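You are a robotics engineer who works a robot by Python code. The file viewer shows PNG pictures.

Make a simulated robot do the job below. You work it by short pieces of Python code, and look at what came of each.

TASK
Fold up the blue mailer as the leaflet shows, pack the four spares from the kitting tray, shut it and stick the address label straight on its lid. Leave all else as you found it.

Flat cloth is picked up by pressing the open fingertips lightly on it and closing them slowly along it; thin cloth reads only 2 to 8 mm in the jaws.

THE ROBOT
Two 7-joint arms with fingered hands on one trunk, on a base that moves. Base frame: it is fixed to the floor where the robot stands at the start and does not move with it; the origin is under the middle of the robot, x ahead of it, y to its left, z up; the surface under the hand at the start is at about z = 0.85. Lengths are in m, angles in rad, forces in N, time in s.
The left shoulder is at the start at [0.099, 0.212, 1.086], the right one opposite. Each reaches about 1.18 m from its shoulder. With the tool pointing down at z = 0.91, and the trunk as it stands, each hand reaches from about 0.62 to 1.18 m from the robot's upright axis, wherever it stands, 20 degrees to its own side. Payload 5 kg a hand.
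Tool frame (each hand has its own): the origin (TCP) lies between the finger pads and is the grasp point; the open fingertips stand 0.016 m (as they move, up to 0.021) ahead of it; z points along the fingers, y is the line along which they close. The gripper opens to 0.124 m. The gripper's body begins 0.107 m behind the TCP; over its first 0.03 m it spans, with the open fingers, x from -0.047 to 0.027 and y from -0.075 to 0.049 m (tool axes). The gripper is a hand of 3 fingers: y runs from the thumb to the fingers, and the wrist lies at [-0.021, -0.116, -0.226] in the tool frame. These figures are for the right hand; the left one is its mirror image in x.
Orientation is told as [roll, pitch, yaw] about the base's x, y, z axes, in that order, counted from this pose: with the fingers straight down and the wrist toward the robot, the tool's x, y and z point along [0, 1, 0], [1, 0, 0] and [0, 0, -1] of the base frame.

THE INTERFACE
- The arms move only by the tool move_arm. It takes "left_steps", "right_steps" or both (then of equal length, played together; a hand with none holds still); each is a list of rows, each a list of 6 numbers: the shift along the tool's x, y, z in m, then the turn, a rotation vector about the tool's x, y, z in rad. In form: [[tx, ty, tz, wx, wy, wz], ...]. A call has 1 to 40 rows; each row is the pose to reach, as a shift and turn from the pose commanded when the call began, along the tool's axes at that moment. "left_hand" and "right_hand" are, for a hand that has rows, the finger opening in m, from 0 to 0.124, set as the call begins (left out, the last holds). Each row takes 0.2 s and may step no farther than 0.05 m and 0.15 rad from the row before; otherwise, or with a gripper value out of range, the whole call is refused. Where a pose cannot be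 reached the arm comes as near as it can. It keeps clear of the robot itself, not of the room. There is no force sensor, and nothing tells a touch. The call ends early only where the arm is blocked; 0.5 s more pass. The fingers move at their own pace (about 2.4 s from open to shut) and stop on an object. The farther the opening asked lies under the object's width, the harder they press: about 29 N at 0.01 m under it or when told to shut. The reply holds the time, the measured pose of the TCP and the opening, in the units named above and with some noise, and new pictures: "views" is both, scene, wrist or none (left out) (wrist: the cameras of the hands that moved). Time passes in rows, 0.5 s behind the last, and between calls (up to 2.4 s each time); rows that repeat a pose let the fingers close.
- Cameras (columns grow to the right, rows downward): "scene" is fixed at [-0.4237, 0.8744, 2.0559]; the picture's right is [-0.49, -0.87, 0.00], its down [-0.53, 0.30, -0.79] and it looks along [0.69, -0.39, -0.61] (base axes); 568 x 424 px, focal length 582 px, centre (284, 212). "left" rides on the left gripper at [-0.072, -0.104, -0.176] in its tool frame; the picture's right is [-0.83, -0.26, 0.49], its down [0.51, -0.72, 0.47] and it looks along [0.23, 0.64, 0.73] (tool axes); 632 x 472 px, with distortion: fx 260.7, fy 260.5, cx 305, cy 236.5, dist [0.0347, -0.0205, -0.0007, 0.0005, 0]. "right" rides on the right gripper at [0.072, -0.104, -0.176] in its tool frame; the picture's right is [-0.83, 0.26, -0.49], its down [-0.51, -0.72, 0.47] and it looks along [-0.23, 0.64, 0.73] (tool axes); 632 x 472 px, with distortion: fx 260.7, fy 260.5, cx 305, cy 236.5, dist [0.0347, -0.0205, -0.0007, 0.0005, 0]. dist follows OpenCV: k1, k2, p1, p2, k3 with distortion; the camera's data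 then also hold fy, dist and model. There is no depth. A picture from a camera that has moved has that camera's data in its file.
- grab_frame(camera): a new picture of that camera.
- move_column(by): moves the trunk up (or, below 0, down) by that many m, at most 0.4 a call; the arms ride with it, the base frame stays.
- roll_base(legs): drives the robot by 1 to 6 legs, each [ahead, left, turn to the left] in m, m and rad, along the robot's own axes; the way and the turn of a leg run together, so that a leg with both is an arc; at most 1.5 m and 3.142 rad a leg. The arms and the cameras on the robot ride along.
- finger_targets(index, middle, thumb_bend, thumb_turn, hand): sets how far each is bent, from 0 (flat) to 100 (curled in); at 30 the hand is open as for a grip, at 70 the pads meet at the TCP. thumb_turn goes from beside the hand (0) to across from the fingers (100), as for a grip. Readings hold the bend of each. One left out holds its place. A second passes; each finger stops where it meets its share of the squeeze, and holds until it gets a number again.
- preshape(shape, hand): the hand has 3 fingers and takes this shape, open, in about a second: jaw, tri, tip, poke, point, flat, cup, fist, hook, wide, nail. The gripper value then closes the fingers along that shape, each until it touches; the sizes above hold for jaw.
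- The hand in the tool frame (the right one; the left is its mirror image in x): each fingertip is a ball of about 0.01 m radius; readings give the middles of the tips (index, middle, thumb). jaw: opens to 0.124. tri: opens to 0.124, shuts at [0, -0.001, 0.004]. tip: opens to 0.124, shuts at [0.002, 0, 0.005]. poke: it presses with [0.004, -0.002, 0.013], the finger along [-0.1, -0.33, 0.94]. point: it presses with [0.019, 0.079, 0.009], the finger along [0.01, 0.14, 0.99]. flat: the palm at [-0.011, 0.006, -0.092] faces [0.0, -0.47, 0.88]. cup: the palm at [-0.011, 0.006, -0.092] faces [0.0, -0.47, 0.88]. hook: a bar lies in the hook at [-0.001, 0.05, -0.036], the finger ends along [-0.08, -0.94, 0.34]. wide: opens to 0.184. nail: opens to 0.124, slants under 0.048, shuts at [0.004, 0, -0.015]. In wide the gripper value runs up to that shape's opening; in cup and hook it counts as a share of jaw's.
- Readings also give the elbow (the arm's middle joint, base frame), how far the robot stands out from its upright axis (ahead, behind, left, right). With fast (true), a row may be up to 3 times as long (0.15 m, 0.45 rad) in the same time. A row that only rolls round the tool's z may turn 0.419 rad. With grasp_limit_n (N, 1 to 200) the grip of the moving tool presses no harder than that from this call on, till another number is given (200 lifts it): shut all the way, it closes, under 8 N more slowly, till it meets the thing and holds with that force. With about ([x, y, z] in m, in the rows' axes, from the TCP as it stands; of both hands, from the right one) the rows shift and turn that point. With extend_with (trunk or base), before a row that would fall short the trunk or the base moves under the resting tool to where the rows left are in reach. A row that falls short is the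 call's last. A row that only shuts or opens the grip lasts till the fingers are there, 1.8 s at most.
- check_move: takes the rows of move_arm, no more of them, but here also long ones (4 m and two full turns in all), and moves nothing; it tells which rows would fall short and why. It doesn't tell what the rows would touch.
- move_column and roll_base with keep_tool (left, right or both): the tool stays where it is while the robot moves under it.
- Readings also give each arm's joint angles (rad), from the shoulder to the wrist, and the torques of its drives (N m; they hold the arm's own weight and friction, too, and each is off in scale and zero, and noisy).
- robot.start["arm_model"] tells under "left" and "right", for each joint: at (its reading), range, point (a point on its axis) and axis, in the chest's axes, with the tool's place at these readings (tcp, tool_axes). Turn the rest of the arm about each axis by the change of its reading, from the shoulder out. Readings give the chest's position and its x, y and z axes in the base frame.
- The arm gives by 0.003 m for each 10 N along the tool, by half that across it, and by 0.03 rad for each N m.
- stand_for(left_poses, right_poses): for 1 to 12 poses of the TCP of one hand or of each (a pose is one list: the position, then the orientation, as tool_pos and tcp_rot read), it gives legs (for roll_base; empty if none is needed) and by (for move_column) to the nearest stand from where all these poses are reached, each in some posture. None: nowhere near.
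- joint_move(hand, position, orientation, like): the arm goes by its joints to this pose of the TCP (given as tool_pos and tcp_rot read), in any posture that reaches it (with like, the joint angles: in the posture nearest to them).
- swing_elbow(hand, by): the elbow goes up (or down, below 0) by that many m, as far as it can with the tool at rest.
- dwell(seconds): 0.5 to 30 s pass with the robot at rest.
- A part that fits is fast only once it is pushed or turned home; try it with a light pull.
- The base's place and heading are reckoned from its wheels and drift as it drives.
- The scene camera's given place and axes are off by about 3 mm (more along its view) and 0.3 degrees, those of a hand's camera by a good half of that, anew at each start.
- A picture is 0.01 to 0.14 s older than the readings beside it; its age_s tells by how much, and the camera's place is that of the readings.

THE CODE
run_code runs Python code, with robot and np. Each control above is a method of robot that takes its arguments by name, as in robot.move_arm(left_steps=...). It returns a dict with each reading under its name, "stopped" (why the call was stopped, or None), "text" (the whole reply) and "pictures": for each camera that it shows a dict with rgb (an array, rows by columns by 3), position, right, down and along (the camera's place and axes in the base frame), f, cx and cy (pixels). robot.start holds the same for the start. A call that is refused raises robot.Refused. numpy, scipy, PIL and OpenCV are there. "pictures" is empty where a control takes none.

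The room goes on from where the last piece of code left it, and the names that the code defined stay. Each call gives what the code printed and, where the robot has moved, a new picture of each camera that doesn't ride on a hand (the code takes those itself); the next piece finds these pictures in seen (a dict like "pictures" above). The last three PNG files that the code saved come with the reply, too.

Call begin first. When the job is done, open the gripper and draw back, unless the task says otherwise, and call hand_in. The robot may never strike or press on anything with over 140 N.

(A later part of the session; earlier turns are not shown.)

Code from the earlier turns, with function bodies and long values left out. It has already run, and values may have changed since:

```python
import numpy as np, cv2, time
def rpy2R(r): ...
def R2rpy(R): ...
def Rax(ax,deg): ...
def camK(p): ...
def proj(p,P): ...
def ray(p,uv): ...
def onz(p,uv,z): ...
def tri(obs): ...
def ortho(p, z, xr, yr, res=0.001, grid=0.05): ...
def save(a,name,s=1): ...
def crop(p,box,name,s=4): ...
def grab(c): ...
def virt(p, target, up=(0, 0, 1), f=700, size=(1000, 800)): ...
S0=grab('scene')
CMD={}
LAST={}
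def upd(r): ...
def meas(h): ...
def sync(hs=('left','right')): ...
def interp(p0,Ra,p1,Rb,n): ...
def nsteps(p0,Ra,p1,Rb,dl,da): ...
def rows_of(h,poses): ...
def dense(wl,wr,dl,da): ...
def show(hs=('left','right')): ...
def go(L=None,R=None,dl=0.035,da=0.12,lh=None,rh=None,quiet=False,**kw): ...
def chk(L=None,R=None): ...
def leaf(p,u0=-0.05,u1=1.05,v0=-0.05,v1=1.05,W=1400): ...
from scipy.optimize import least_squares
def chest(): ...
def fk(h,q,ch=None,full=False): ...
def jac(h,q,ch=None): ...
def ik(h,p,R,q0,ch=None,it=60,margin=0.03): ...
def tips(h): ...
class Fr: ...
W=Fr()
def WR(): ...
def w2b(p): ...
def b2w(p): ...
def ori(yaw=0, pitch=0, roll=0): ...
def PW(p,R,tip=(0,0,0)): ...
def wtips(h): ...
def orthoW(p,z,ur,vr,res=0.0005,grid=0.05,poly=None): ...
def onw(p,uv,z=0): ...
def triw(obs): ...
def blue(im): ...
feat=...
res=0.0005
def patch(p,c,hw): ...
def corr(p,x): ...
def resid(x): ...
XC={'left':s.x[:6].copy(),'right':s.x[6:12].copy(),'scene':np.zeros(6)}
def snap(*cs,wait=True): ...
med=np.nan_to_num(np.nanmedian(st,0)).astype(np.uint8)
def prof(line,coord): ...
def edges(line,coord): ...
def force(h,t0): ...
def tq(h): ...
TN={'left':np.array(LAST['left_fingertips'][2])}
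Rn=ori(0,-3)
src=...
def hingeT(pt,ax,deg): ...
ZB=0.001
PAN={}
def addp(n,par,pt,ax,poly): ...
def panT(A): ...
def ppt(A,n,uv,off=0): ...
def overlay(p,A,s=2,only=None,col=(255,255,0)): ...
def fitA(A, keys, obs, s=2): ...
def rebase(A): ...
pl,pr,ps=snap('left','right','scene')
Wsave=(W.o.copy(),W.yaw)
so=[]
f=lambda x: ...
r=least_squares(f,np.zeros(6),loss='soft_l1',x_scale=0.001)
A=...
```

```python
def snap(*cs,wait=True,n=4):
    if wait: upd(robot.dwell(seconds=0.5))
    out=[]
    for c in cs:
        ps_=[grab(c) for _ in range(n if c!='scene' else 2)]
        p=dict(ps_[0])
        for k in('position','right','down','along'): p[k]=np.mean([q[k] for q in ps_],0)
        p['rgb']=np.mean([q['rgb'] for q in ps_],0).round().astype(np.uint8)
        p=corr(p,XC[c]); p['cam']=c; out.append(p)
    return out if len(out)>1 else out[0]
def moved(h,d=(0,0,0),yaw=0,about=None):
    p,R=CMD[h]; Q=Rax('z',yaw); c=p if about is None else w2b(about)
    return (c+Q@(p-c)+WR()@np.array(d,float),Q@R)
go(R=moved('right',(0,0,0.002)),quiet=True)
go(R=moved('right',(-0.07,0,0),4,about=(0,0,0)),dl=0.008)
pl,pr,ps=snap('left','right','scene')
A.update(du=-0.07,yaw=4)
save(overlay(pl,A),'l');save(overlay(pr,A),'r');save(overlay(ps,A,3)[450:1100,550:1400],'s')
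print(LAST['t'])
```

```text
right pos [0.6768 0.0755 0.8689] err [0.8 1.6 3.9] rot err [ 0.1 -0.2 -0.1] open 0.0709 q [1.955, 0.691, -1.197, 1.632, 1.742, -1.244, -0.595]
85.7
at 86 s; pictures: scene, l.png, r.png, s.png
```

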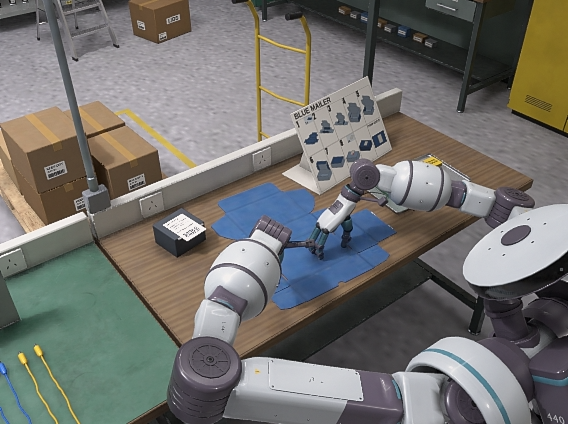

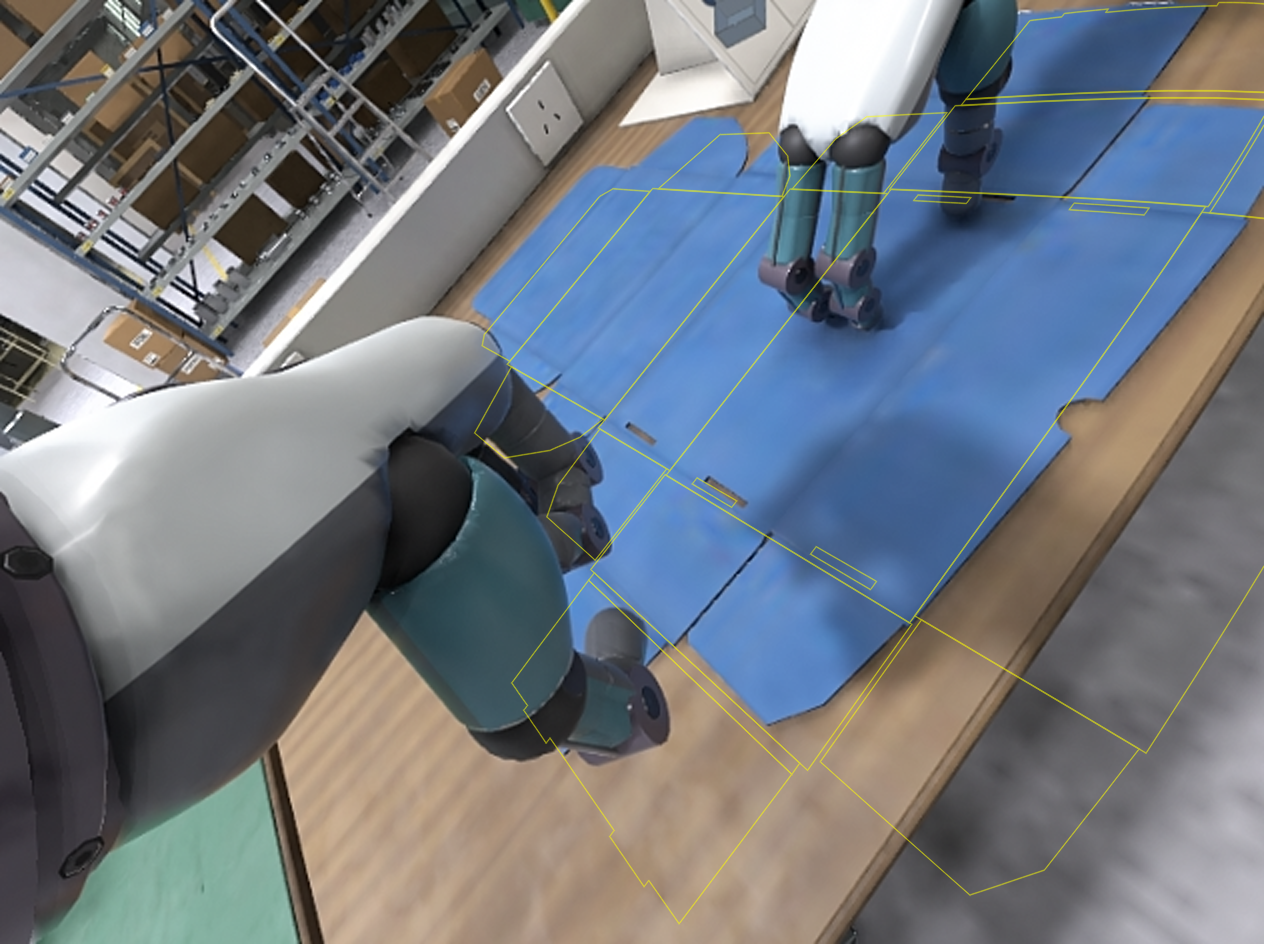

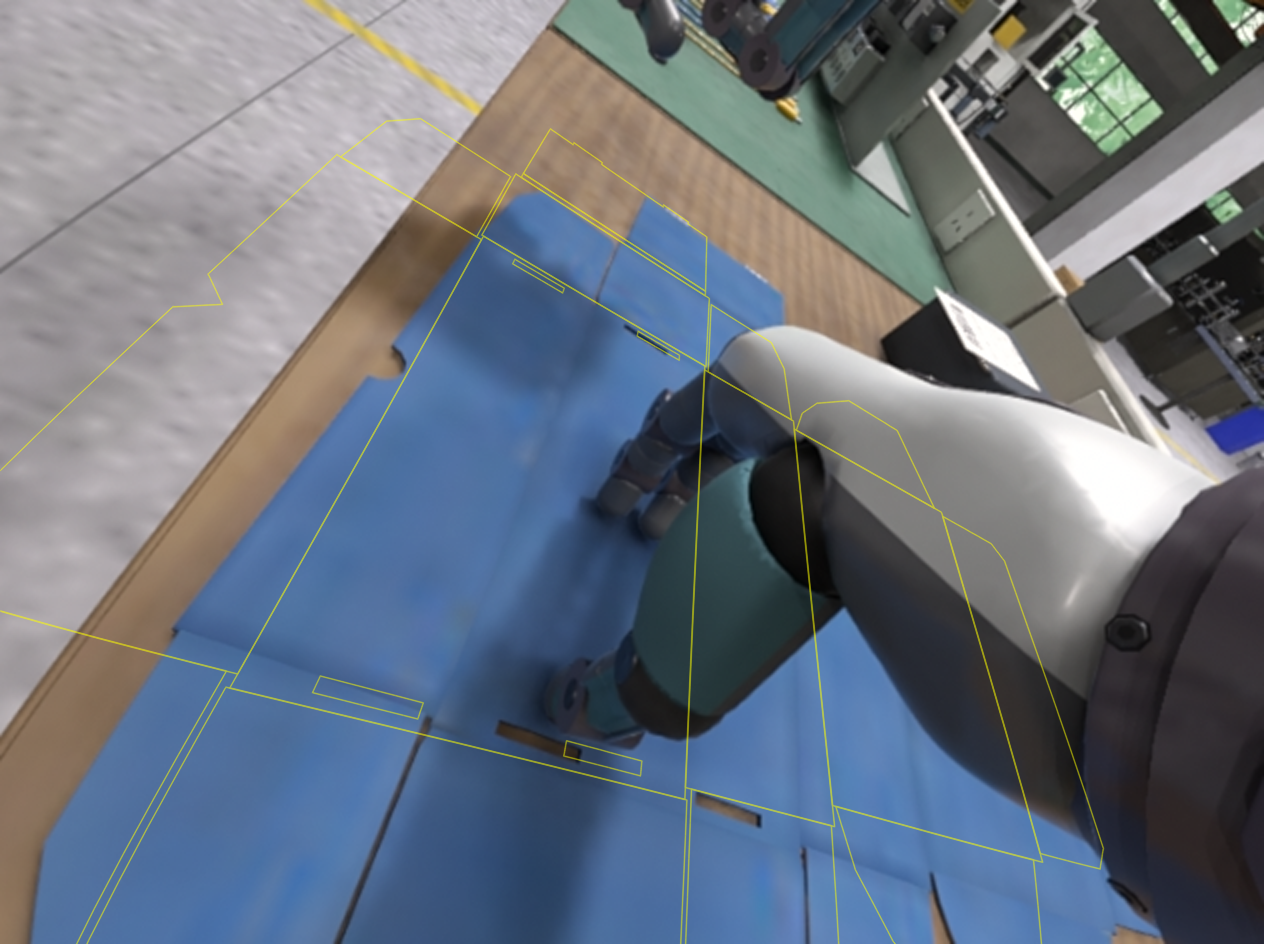

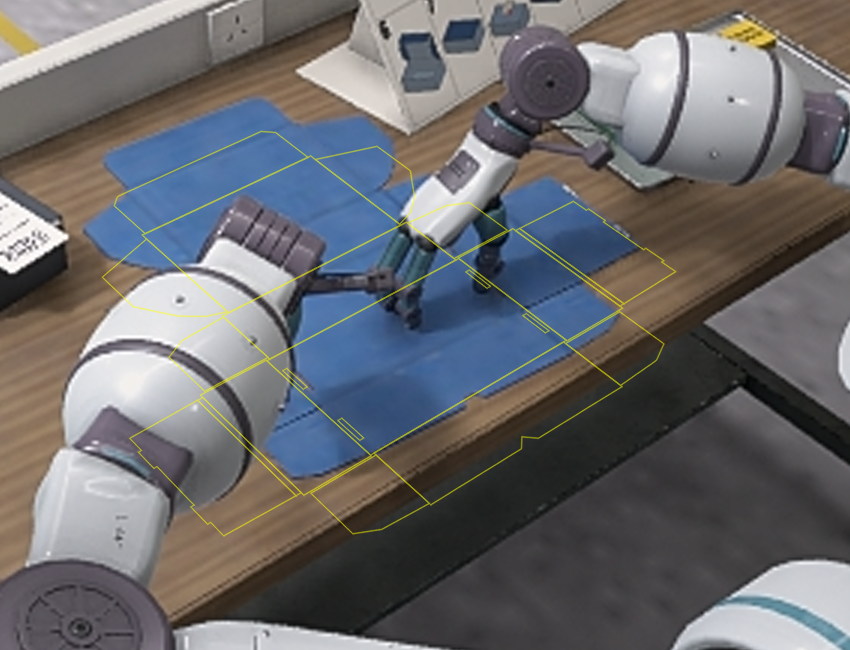

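```python
A={}
go(R=[moved('right',(0,0,0.04)),PW([-0.08,-0.16,0.10],ori(25,10))],L=[CMD['left'],PW([-0.08,0.16,0.10],ori(-25,10))],quiet=True)
for h in('left','right'):
    upd(robot.preshape(shape='flat',hand=h))
upd(robot.dwell(seconds=1.5))
for h in('left','right'): print(LAST[h+'_bend'],LAST[h+'_fingertips'])
for h in('left','right'):
    upd(robot.finger_targets(index=20,middle=20,hand=h))
upd(robot.dwell(seconds=0.5))
for h in('left','right'): print(LAST[h+'_bend'],LAST[h+'_fingertips'])
pl,pr=snap('left','right'); save(pl['rgb'],'l',2)
```

```text
[0.0, 0.0, 71.0, 0.0] [[-0.016, 0.1171, -0.0302], [0.0152, 0.131, -0.0236], [-0.0508, 0.0687, -0.0574]]
[0.0, 0.0, 70.0, 0.0] [[0.0154, 0.1189, -0.0301], [-0.0155, 0.1306, -0.0237], [0.0513, 0.0697, -0.0575]]
[19.0, 20.0, 75.0, 19.0] [[-0.0103, 0.0895, -0.0051], [0.0153, 0.0923, 0.0007], [-0.0508, 0.0687, -0.0574]]
[19.0, 20.0, 34.0, 17.0] [[0.0105, 0.09, -0.0052], [-0.0165, 0.093, 0.0015], [0.0513, 0.0697, -0.0575]]
at 96 s; pictures: scene, l.png
```

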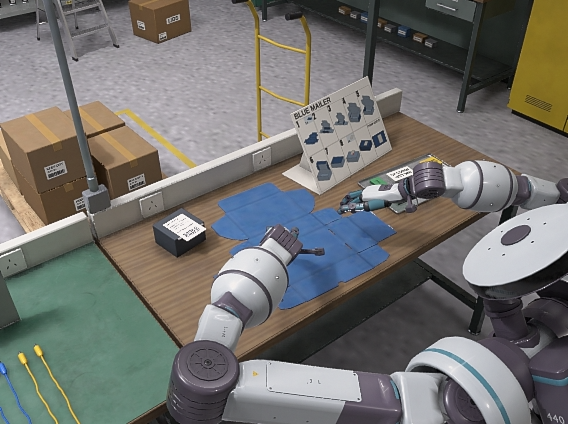

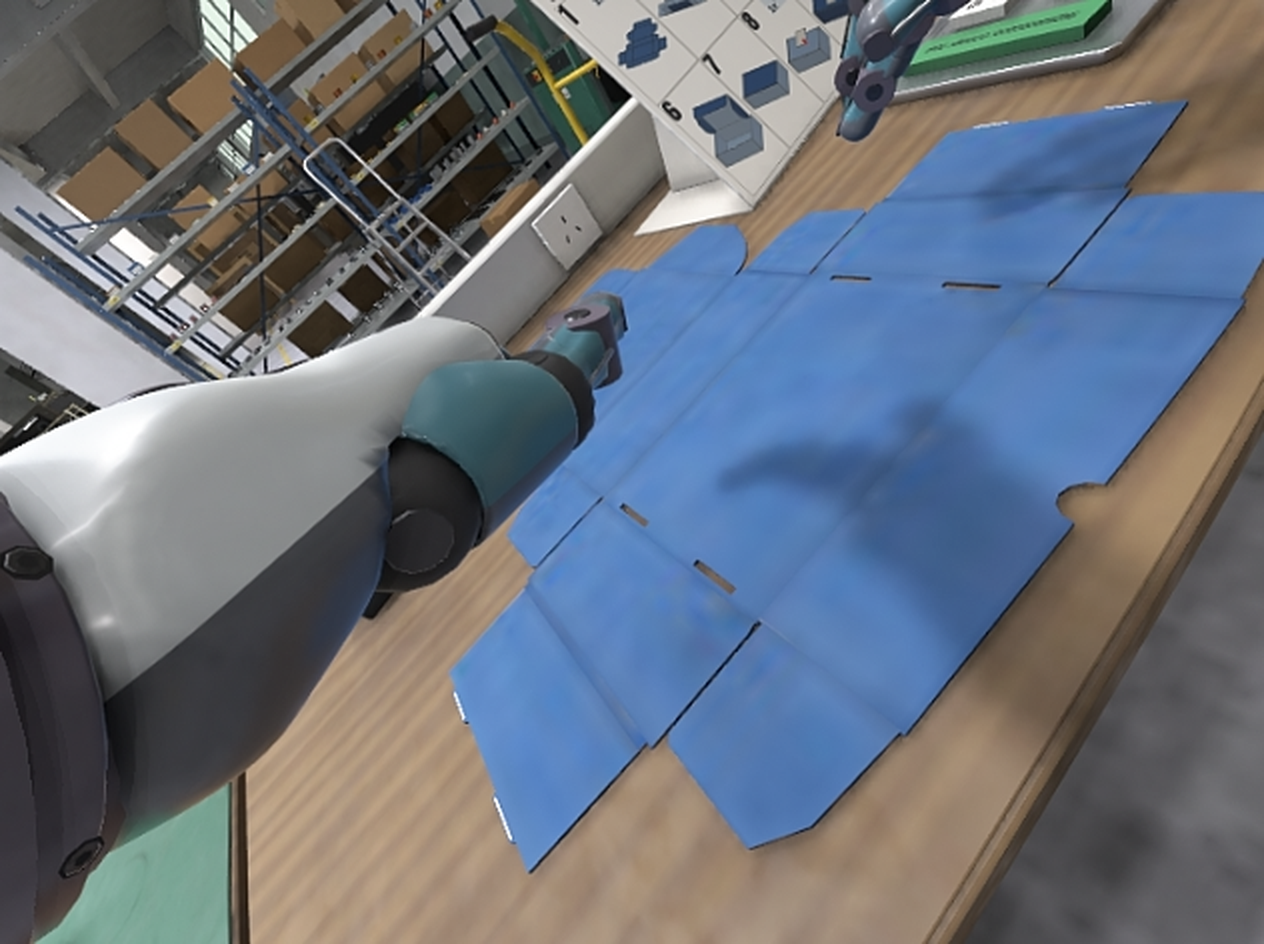

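```python
for h in('left','right'): upd(robot.finger_targets(index=20,middle=16,hand=h))
def tipof(h,i): 
    t=np.array(LAST[h+'_fingertips']); return t[i] if isinstance(i,int) else t[list(i)].mean(0)
TP={h:tipof(h,(0,1)) for h in('left','right')}
RL=ori(-25,15);RR=ori(25,15)
go(L=PW([0.04,0.075,0.025],RL,TP['left']),R=PW([0.04,-0.075,0.025],RR,TP['right']))
t0={h:tq(h) for h in('left','right')}
for z in (0.016,0.012,0.009,0.006):
    go(L=PW([0.04,0.075,z],RL,TP['left']),R=PW([0.04,-0.075,z],RR,TP['right']),quiet=True)
    for h in('left','right'): print(z,h,wtips(h)[:2,2],force(h,t0[h]),LAST[h+'_bend'])
go(L=moved('left',(-0.07,0,0),4,about=(0,0,0)),R=moved('right',(-0.07,0,0),4,about=(0,0,0)),dl=0.008)
pl,pr,ps=snap('left','right','scene')
A.update(du=-0.07,yaw=4)
save(overlay(pl,A),'l');save(overlay(pr,A),'r');save(overlay(ps,A,3)[450:1100,550:1400],'s')
```

```text
left pos [0.6587 0.248  0.845 ] err [ 0.7  0.3 -1.5] rot err [ 0.2 -0.1  0.1] open 0.055 q [-0.696, 2.218, 1.154, 2.063, 0.764, -0.686, 1.127]
right pos [0.6757 0.0276 0.8479] err [1.9 1.7 1. ] rot err [0.  0.2 0. ] open 0.0546 q [1.845, 0.932, -1.253, 2.1, 0.754, -1.038, 0.866]
0.016 left [0.0136 0.0152] [ 0.1618 -0.1712 -0.1248] [19.0, 16.0, 75.0, 9.0]
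0.016 right [0.0167 0.0174] [-4.3848 -0.6661  2.7216] [19.0, 16.0, 34.0, 11.0]
0.012 left [0.0122 0.0122] [-1.5589  0.9791 -0.5819] [19.0, 16.0, 75.0, 9.0]
0.012 right [0.0121 0.0116] [-4.4868 -2.2617 -0.323 ] [19.0, 16.0, 34.0, 11.0]
0.009 left [0.0137 0.012 ] [-0.8272 -0.2246 -2.2872] [18.0, 16.0, 75.0, 7.0]
0.009 right [0.0113 0.0124] [-6.4248 -1.1087 -2.3707] [19.0, 16.0, 34.0, 8.0]
0.006 left [0.0107 0.0107] [-3.1153  0.5437 -9.8735] [20.0, 16.0, 75.0, 7.0]
0.006 right [0.012  0.0118] [-6.0537 -0.733  -2.6141] [18.0, 16.0, 34.0, 6.0]
left pos [0.5814 0.2385 0.8293] err [ 0.6 -0.4  1.8] rot err [-0.2 -0.6 -0.1] open 0.0506 q [-0.759, 2.145, 1.182, 2.276, 0.572, -0.867, 1.319]
right pos [0.6124 0.0192 0.8294] err [0.4 0.5 1.5] rot err [ 0.7 -0.6 -0.4] open 0.0504 q [1.775, 1.021, -1.257, 2.244, 0.691, -0.997, 0.897]
at 106 s; pictures: scene, l.png, r.png, s.png
```

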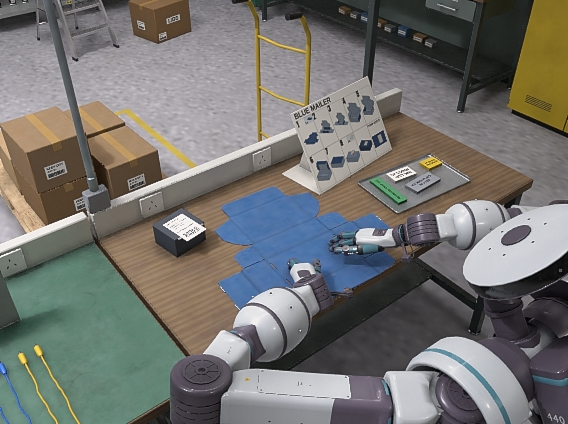

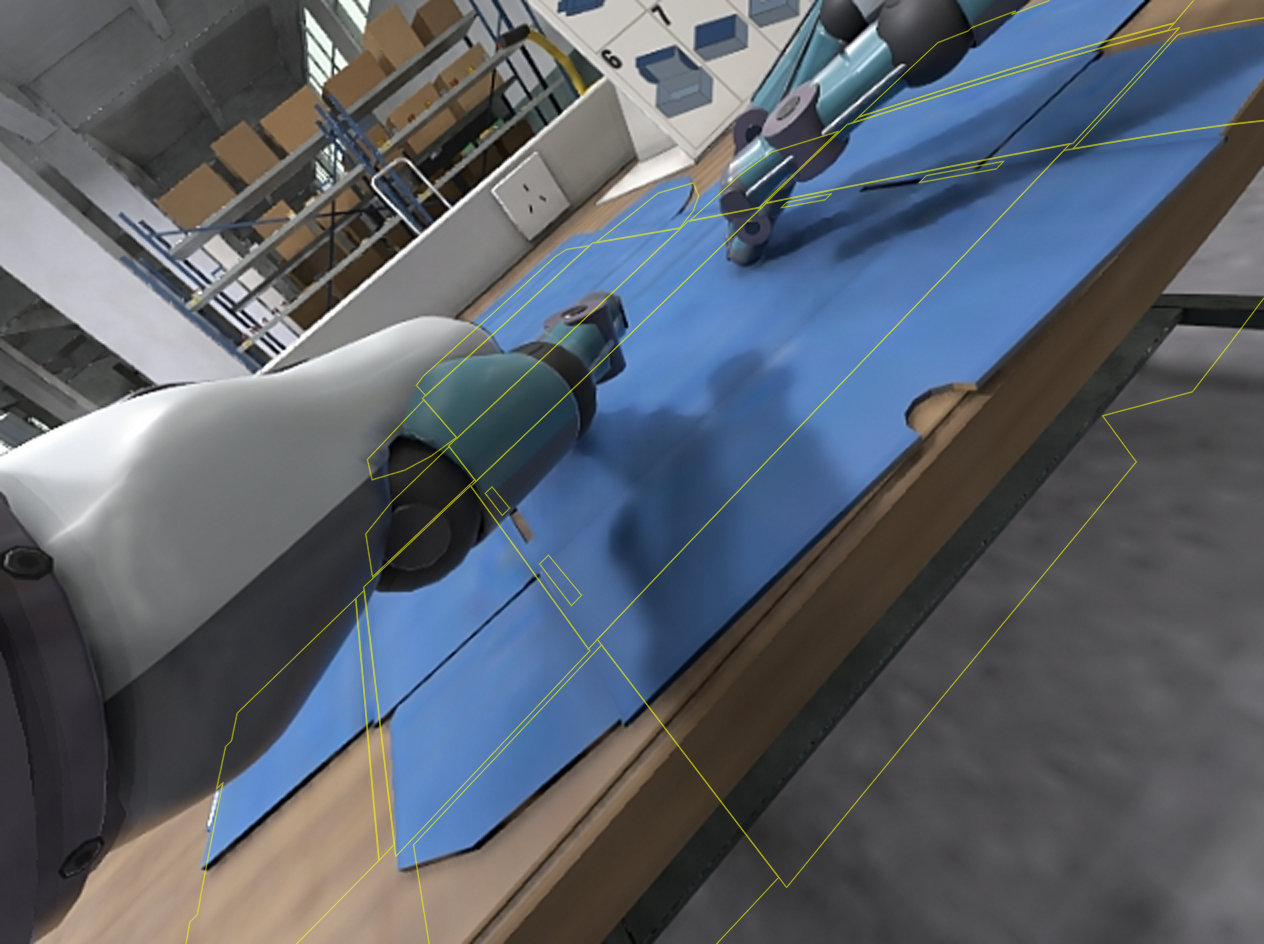

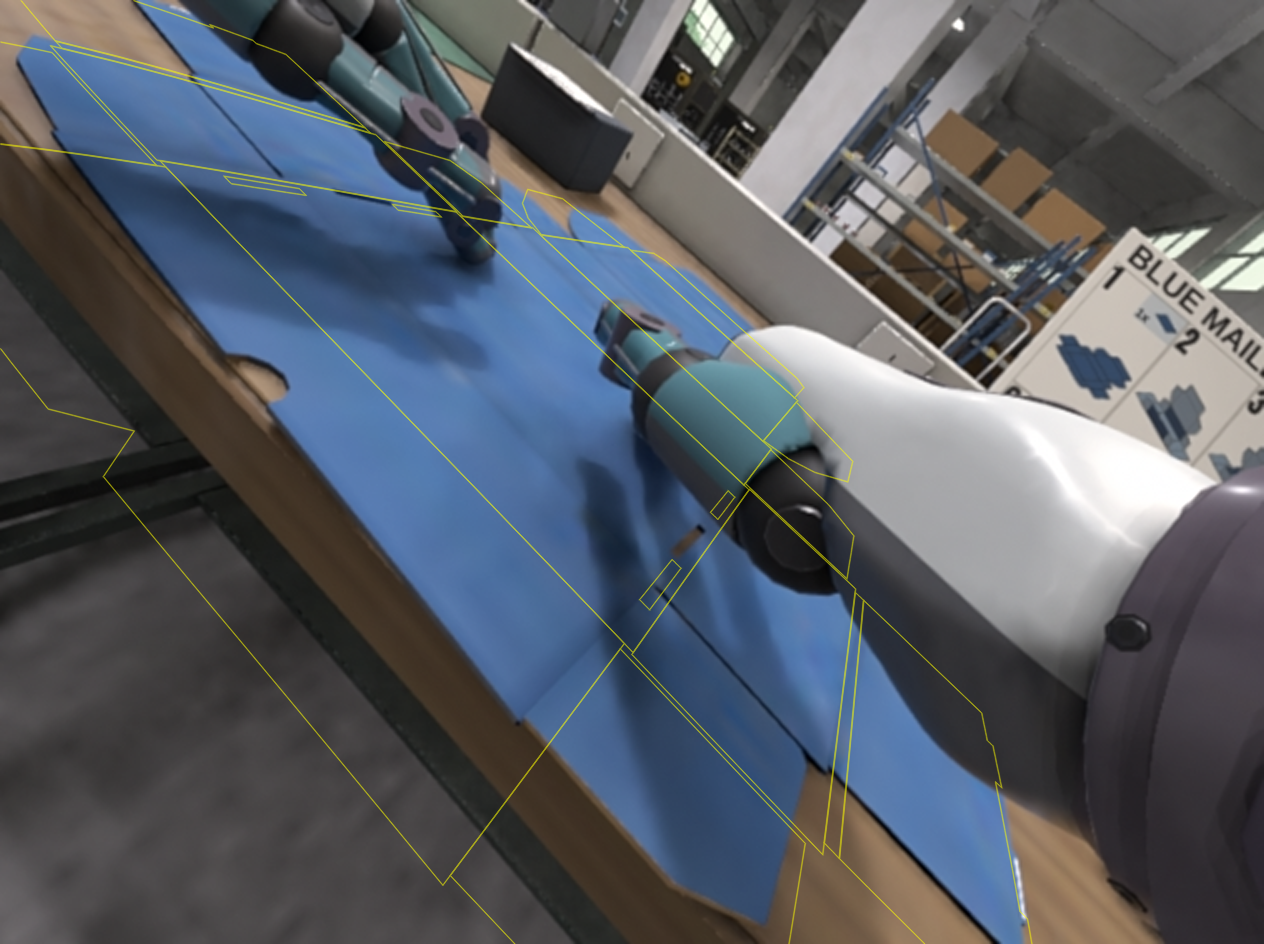

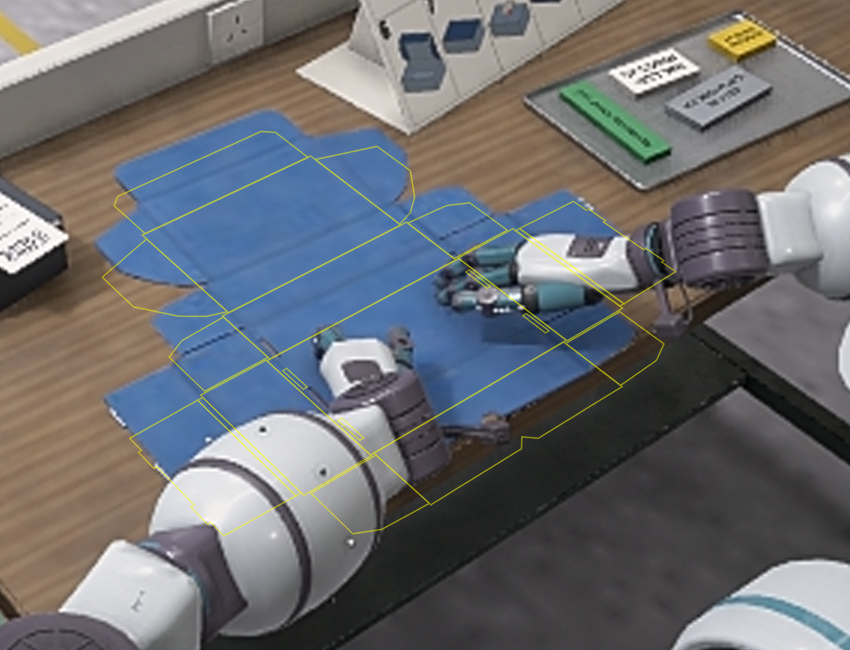

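```python
for h in('left','right'): print(h,wtips(h)[:2],force(h,t0[h]),LAST[h+'_bend'])
go(L=[moved('left',(0,0,0.025)),PW([0.02,0.075,0.025],RL,TP['left'])],R=[moved('right',(0,0,0.025)),PW([0.02,-0.075,0.025],RR,TP['right'])],quiet=True)
go(L=PW([0.02,0.075,0.018],RL,TP['left']),R=PW([0.02,-0.075,0.018],RR,TP['right']),quiet=True)
t0={h:tq(h) for h in('left','right')}
go(L=PW([0.02,0.075,0.001],RL,TP['left']),R=PW([0.02,-0.075,0.001],RR,TP['right']),quiet=True,dl=0.008)
for h in('left','right'): print(h,wtips(h)[:2].mean(0),force(h,t0[h]),LAST[h+'_bend'])
for k in range(3):
    go(L=moved('left',(-0.015,0,0)),R=moved('right',(-0.015,0,0)),dl=0.005,quiet=True)
    for h in('left','right'): print(h,wtips(h)[:2].mean(0),force(h,t0[h]),LAST[h+'_bend'])
pl,pr,ps=snap('left','right','scene')
save(overlay(pl,A),'l');save(overlay(ps,A,3)[450:1100,550:1400],'s')
```

```text
left [[-0.044   0.0716  0.0114]
 [-0.0273  0.0849  0.0096]] [ -5.6098   0.5339 -11.9507] [19.0, 17.0, 75.0, 8.0]
right [[-0.0333 -0.0646  0.0117]
 [-0.0118 -0.0791  0.0112]] [-14.5914  -5.3408  -6.1799] [19.0, 16.0, 34.0, 6.0]
left [0.0179 0.0744 0.0113] [ -0.3758  -0.5622 -13.0339] [19.0, 15.0, 75.0, 7.0]
right [ 0.0201 -0.0725  0.0113] [-5.3839 -1.4862 -5.9454] [15.0, 15.0, 34.0, 8.0]
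left [0.0038 0.0751 0.0101] [-11.1444   0.856  -15.9174] [21.0, 16.0, 75.0, 7.0]
right [ 0.0082 -0.0713  0.0134] [-10.08    -4.0116  -7.1864] [15.0, 15.0, 34.0, 6.0]
left [-0.0103  0.0753  0.0105] [ -5.9561   0.3458 -13.9437] [19.0, 16.0, 75.0, 6.0]
right [-0.0087 -0.074   0.0107] [-11.3367  -0.8459 -12.5637] [19.0, 16.0, 34.0, 6.0]
left [-0.0239  0.0746  0.01  ] [ -1.0997   3.488  -14.2946] [19.0, 16.0, 75.0, 15.0]
right [-0.0235 -0.0734  0.0118] [-12.6464  -5.0481  -8.2143] [19.0, 15.0, 34.0, 7.0]
at 114 s; pictures: scene, l.png, s.png
```

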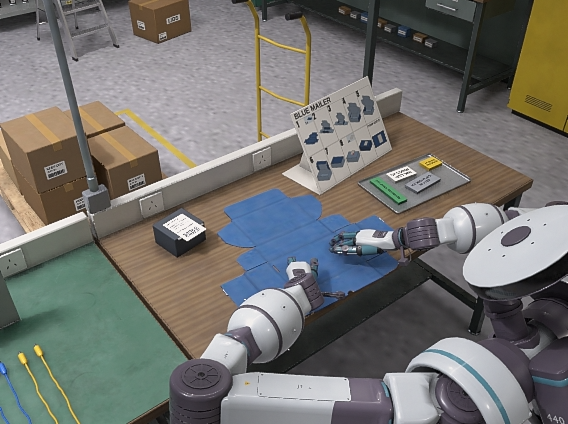

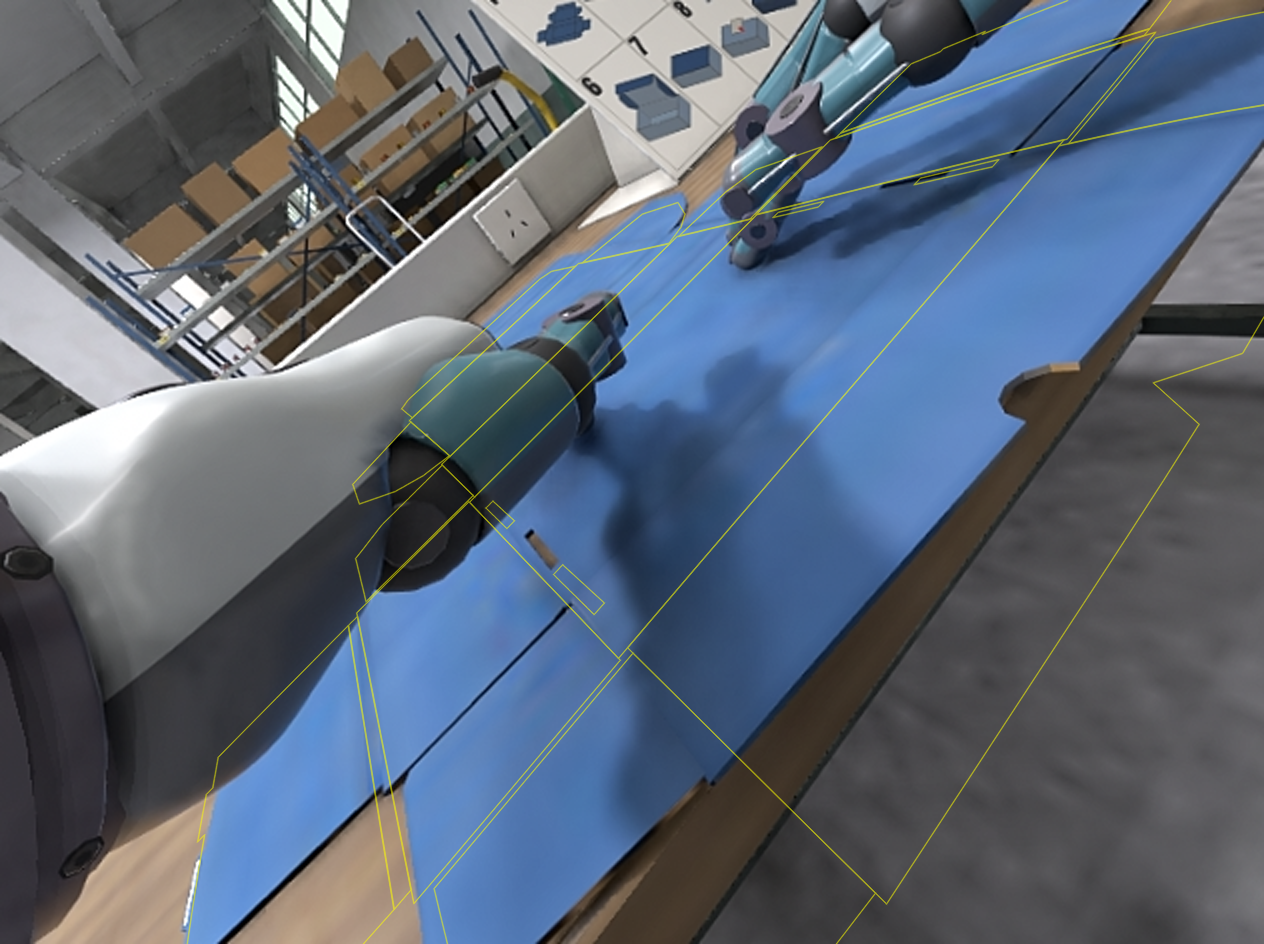

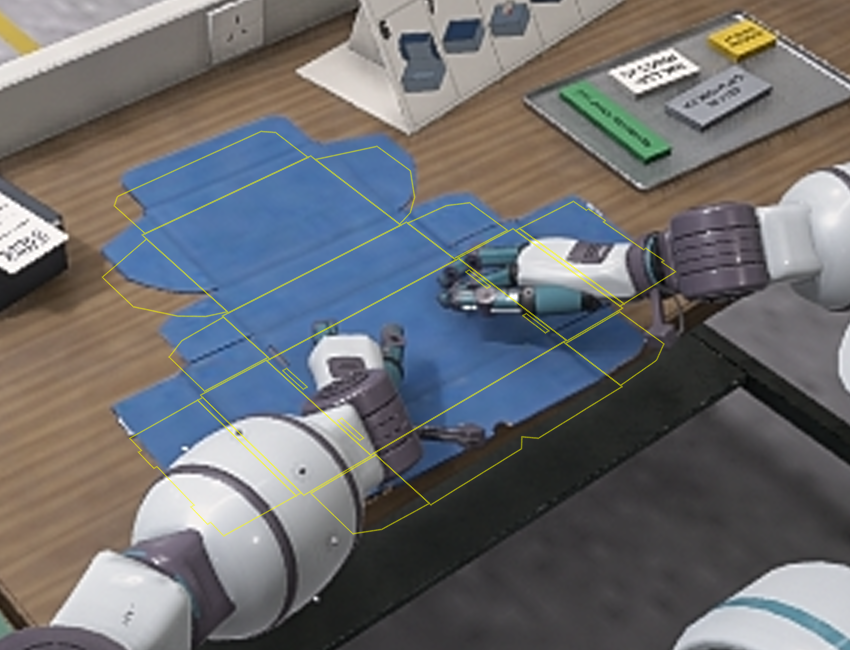

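```python
go(L=[moved('left',(0,0,0.03)),PW([-0.08,0.22,0.12],ori(-25,0))],R=[moved('right',(0,0,0.03)),PW([-0.08,-0.22,0.12],ori(25,0))],quiet=True)
for h in('left','right'): upd(robot.preshape(shape='poke',hand=h))
r=upd(robot.roll_base(legs=[[-0.07,0,0.02]])); sync(); print(r['stopped'],r['robot x, y, heading'])
go(L=PW([-0.06,0.22,0.12],ori(-25,0)),R=PW([-0.06,-0.22,0.12],ori(25,0)))
for h in('left','right'): print(LAST[h+'_bend'],LAST[h+'_fingertips'])
pl,pr,ps=snap('left','right','scene')
A.update(du=-0.035,yaw=0)
save(overlay(pl,A),'l');save(overlay(pr,A),'r');save(overlay(ps,A,3)[450:1100,550:1400],'s')
```

```text
None [-0.166, 0.0456, 0.126]
left pos [0.633  0.356  0.9684] err [-1.4  1.  -1.6] rot err [0.  0.1 0.2] open 0.0002 q [-0.478, 2.26, 1.162, 1.717, 1.637, -0.874, 0.36]
right pos [ 0.6625 -0.0849  0.9703] err [-2.9 -1.   0.3] rot err [-0.2 -0.1 -0.2] open 0.0002 q [2.073, 0.958, -1.162, 1.808, 1.288, -1.299, 0.449]
[70.0, 93.0, 100.0, 100.0] [[-0.0048, 0.0026, 0.0043], [0.0133, -0.0043, -0.0562], [-0.0093, -0.0043, -0.0497]]
[73.0, 93.0, 100.0, 83.0] [[0.0061, -0.0089, -0.0003], [-0.0128, -0.0037, -0.057], [0.0228, 0.0061, -0.0438]]
at 122 s; pictures: scene, l.png, r.png, s.png
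```

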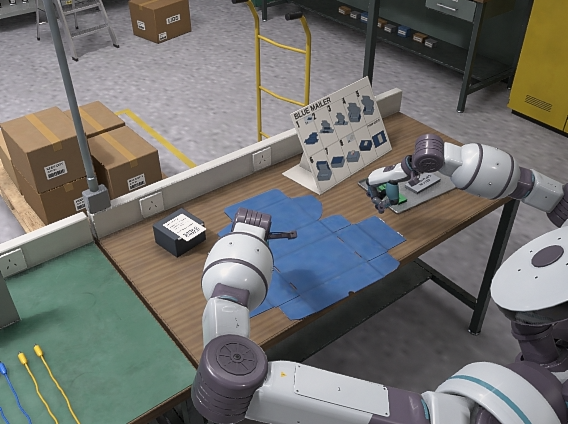

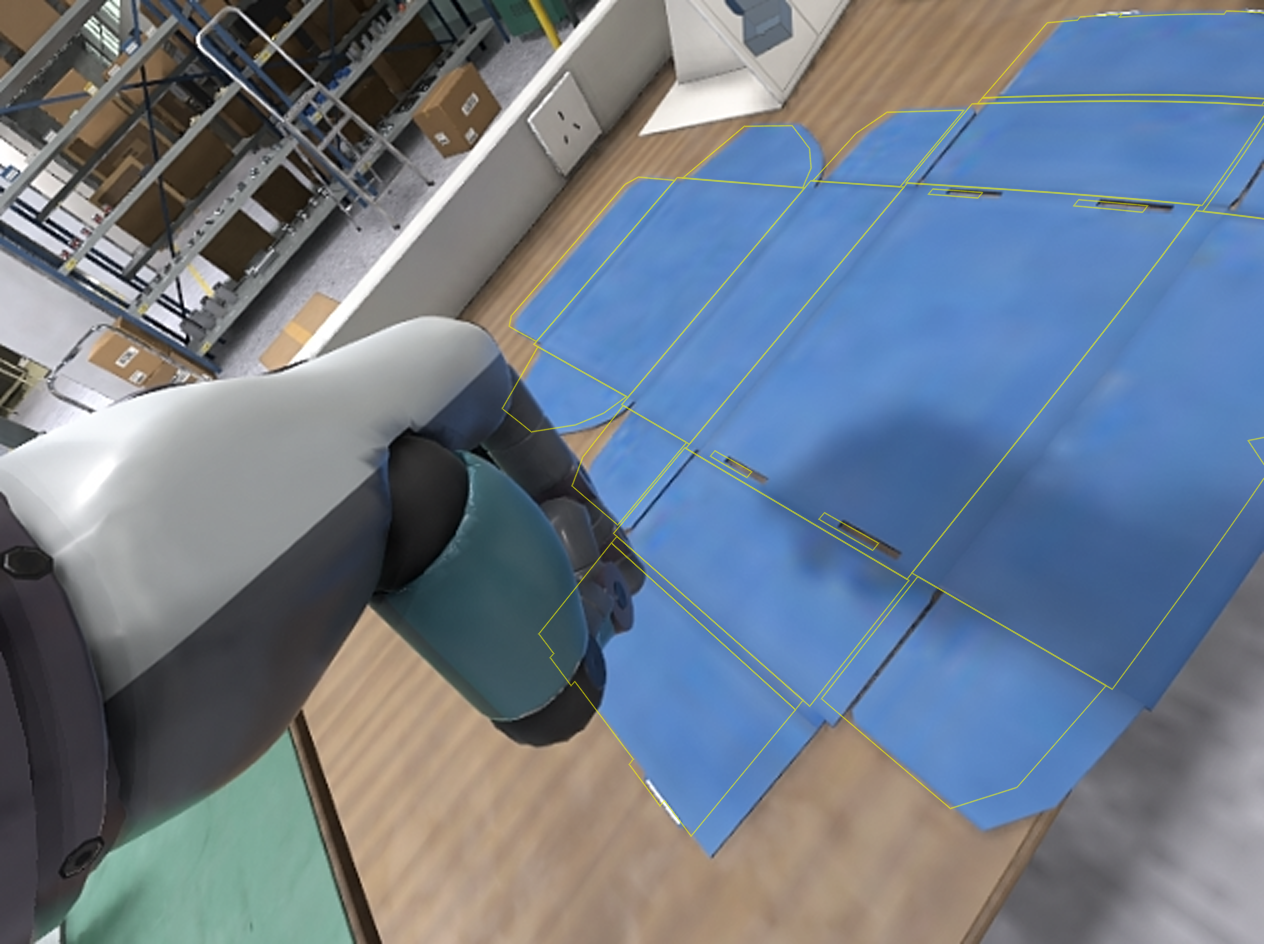

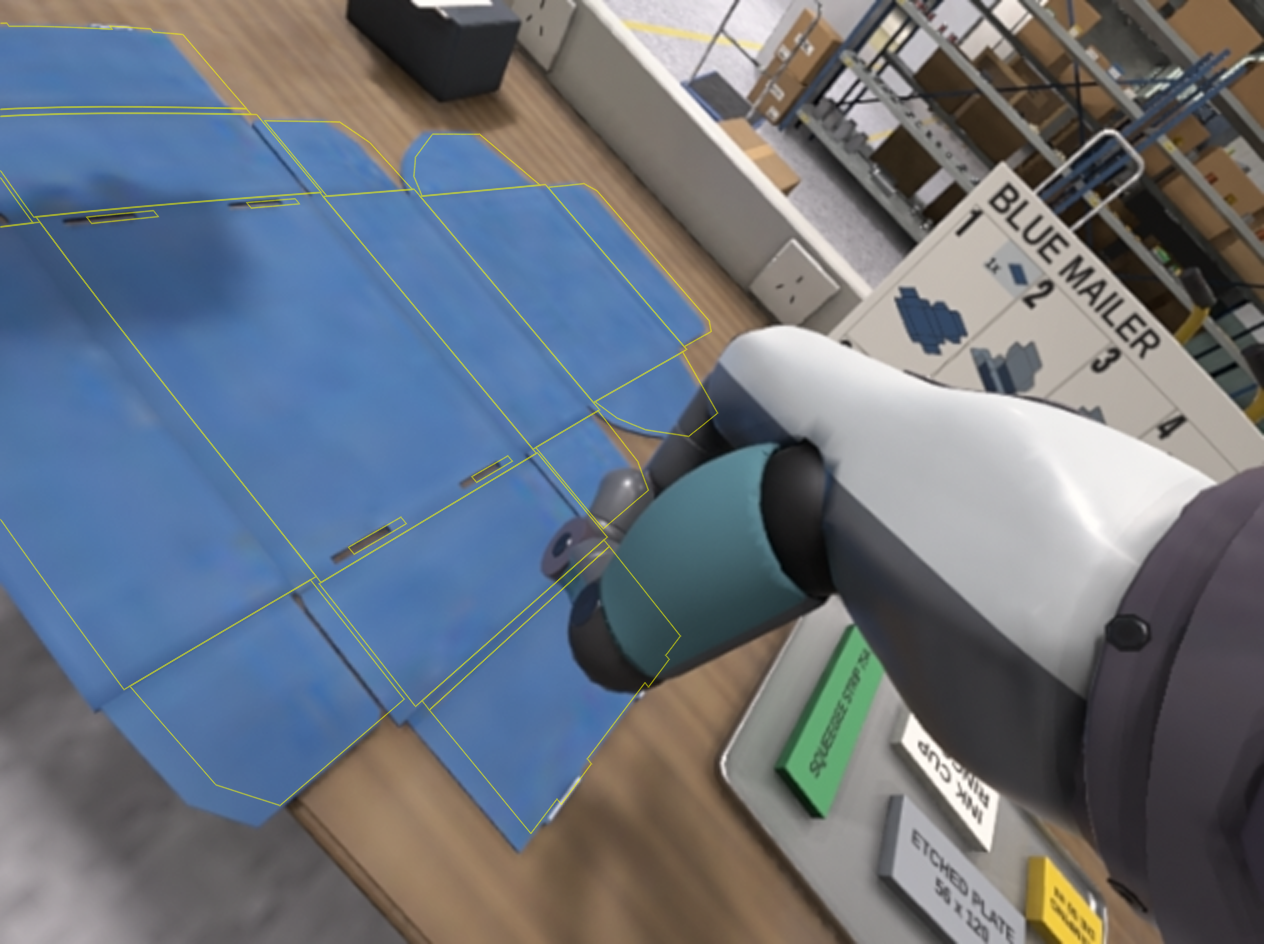

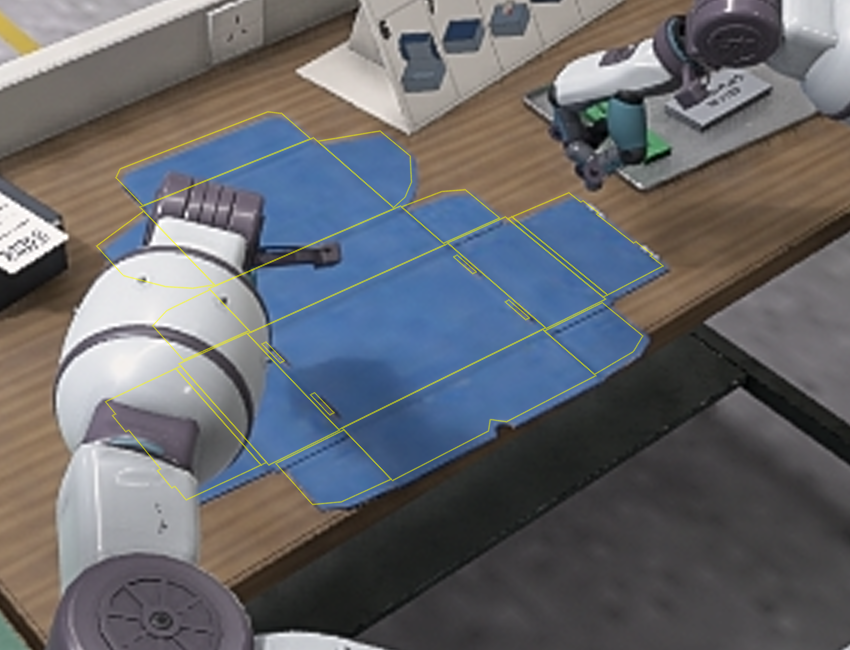

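```python
A=fitA(A,['du','dv','yaw'],[(pl,'base',(-.076,.294),(712,856)),(pl,'base',(-.145,.2015),(982,829)),(pl,'base',(-.162,.124),(1152,711)),(pl,'base',(-.0435,-.1215),(1135,206)),(pr,'base',(-.076,-.294),(521,851)),(pr,'base',(-.145,-.2015),(258,825)),(pr,'base',(-.162,-.124),(97,712)),(pr,'base',(-.0435,.1215),(100,218))])
rebase(A)
print('table edge',onw(pl,(1050/2,810/2)),onw(pr,(295/2,800/2)))
upd(robot.preshape(shape='jaw',hand='left')); upd(robot.preshape(shape='nail',hand='right'))
go(L=[PW([0.03,0.10,0.10],ori(-80,0)),PW([0.03,0.065,0.035],ori(-80,0))],R=[PW([-0.15,-0.12,0.12],ori(0,15)),PW([-0.18,-0.07,0.06],ori(0,15))],lh=0.07,rh=0.04)
go(L=PW([0.03,0.065,0.013],ori(-80,0)),dl=0.008)
upd(robot.finger_targets(index=10,middle=10,hand='right')); upd(robot.dwell(seconds=1))
print(LAST['right_bend'],LAST['right_fingertips'])
TN['right']=tipof('right',2)
Rn=ori(0,12)
go(R=[PW([-0.195,-0.07,0.02],Rn,TN['right']),PW([-0.195,-0.07,-0.016],Rn,TN['right']),PW([-0.153,-0.07,-0.016],Rn,TN['right'])],dl=0.015)
pl,pr=snap('left','right')
save(overlay(pl,A),'l');save(overlay(pr,A),'r')
```

```text
{'du': -0.0458, 'dv': -0.0007, 'yaw': 0.356} res px [-0.6  1.1  0.7  1.1 -0.7 -2.3 -1.8 -0.1 -0.9  0.4  0.2  1.6 -0.4 -0.9  0.   1. ]
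W [0.6641 0.1359 0.85  ] 4.3912
table edge [-0.1567  0.1789  0.    ] [-0.1304 -0.203   0.    ]
left pos [0.6862 0.2294 0.9299] err [-2.9 26.4 44.9] rot err [ 0.2 -0.1 -0.1] open 0.0702 q [-0.86, 2.559, 1.597, 1.276, 2.068, -1.189, -0.822]
right pos [0.4991 0.0358 0.93  ] err [  9.1 -16.5  20. ] rot err [ 0.1 -0.2 -0.1] open 0.0404 q [2.03, 0.827, -1.288, 2.391, 0.679, -1.712, 1.44]
left pos [0.6859 0.2285 0.9067] err [-3.2 25.5 43.7] rot err [ 0.2 -0.2  0.1] open 0.0702 q [-0.88, 2.553, 1.583, 1.29, 2.061, -1.161, -0.831]
[18.0, 29.0, 46.0, 100.0] [[0.0127, 0.0944, -0.0101], [-0.015, 0.0761, -0.0065], [0.0026, -0.0306, -0.0161]]
right pos [0.5568 0.0364 0.8463] err [  6.5 -17.9  21.7] rot err [ 0.2  0.2 -0.1] open 0.1247 q [1.927, 0.824, -1.36, 2.227, 0.585, -1.536, 1.388]
at 134 s; pictures: scene, l.png, r.png
```

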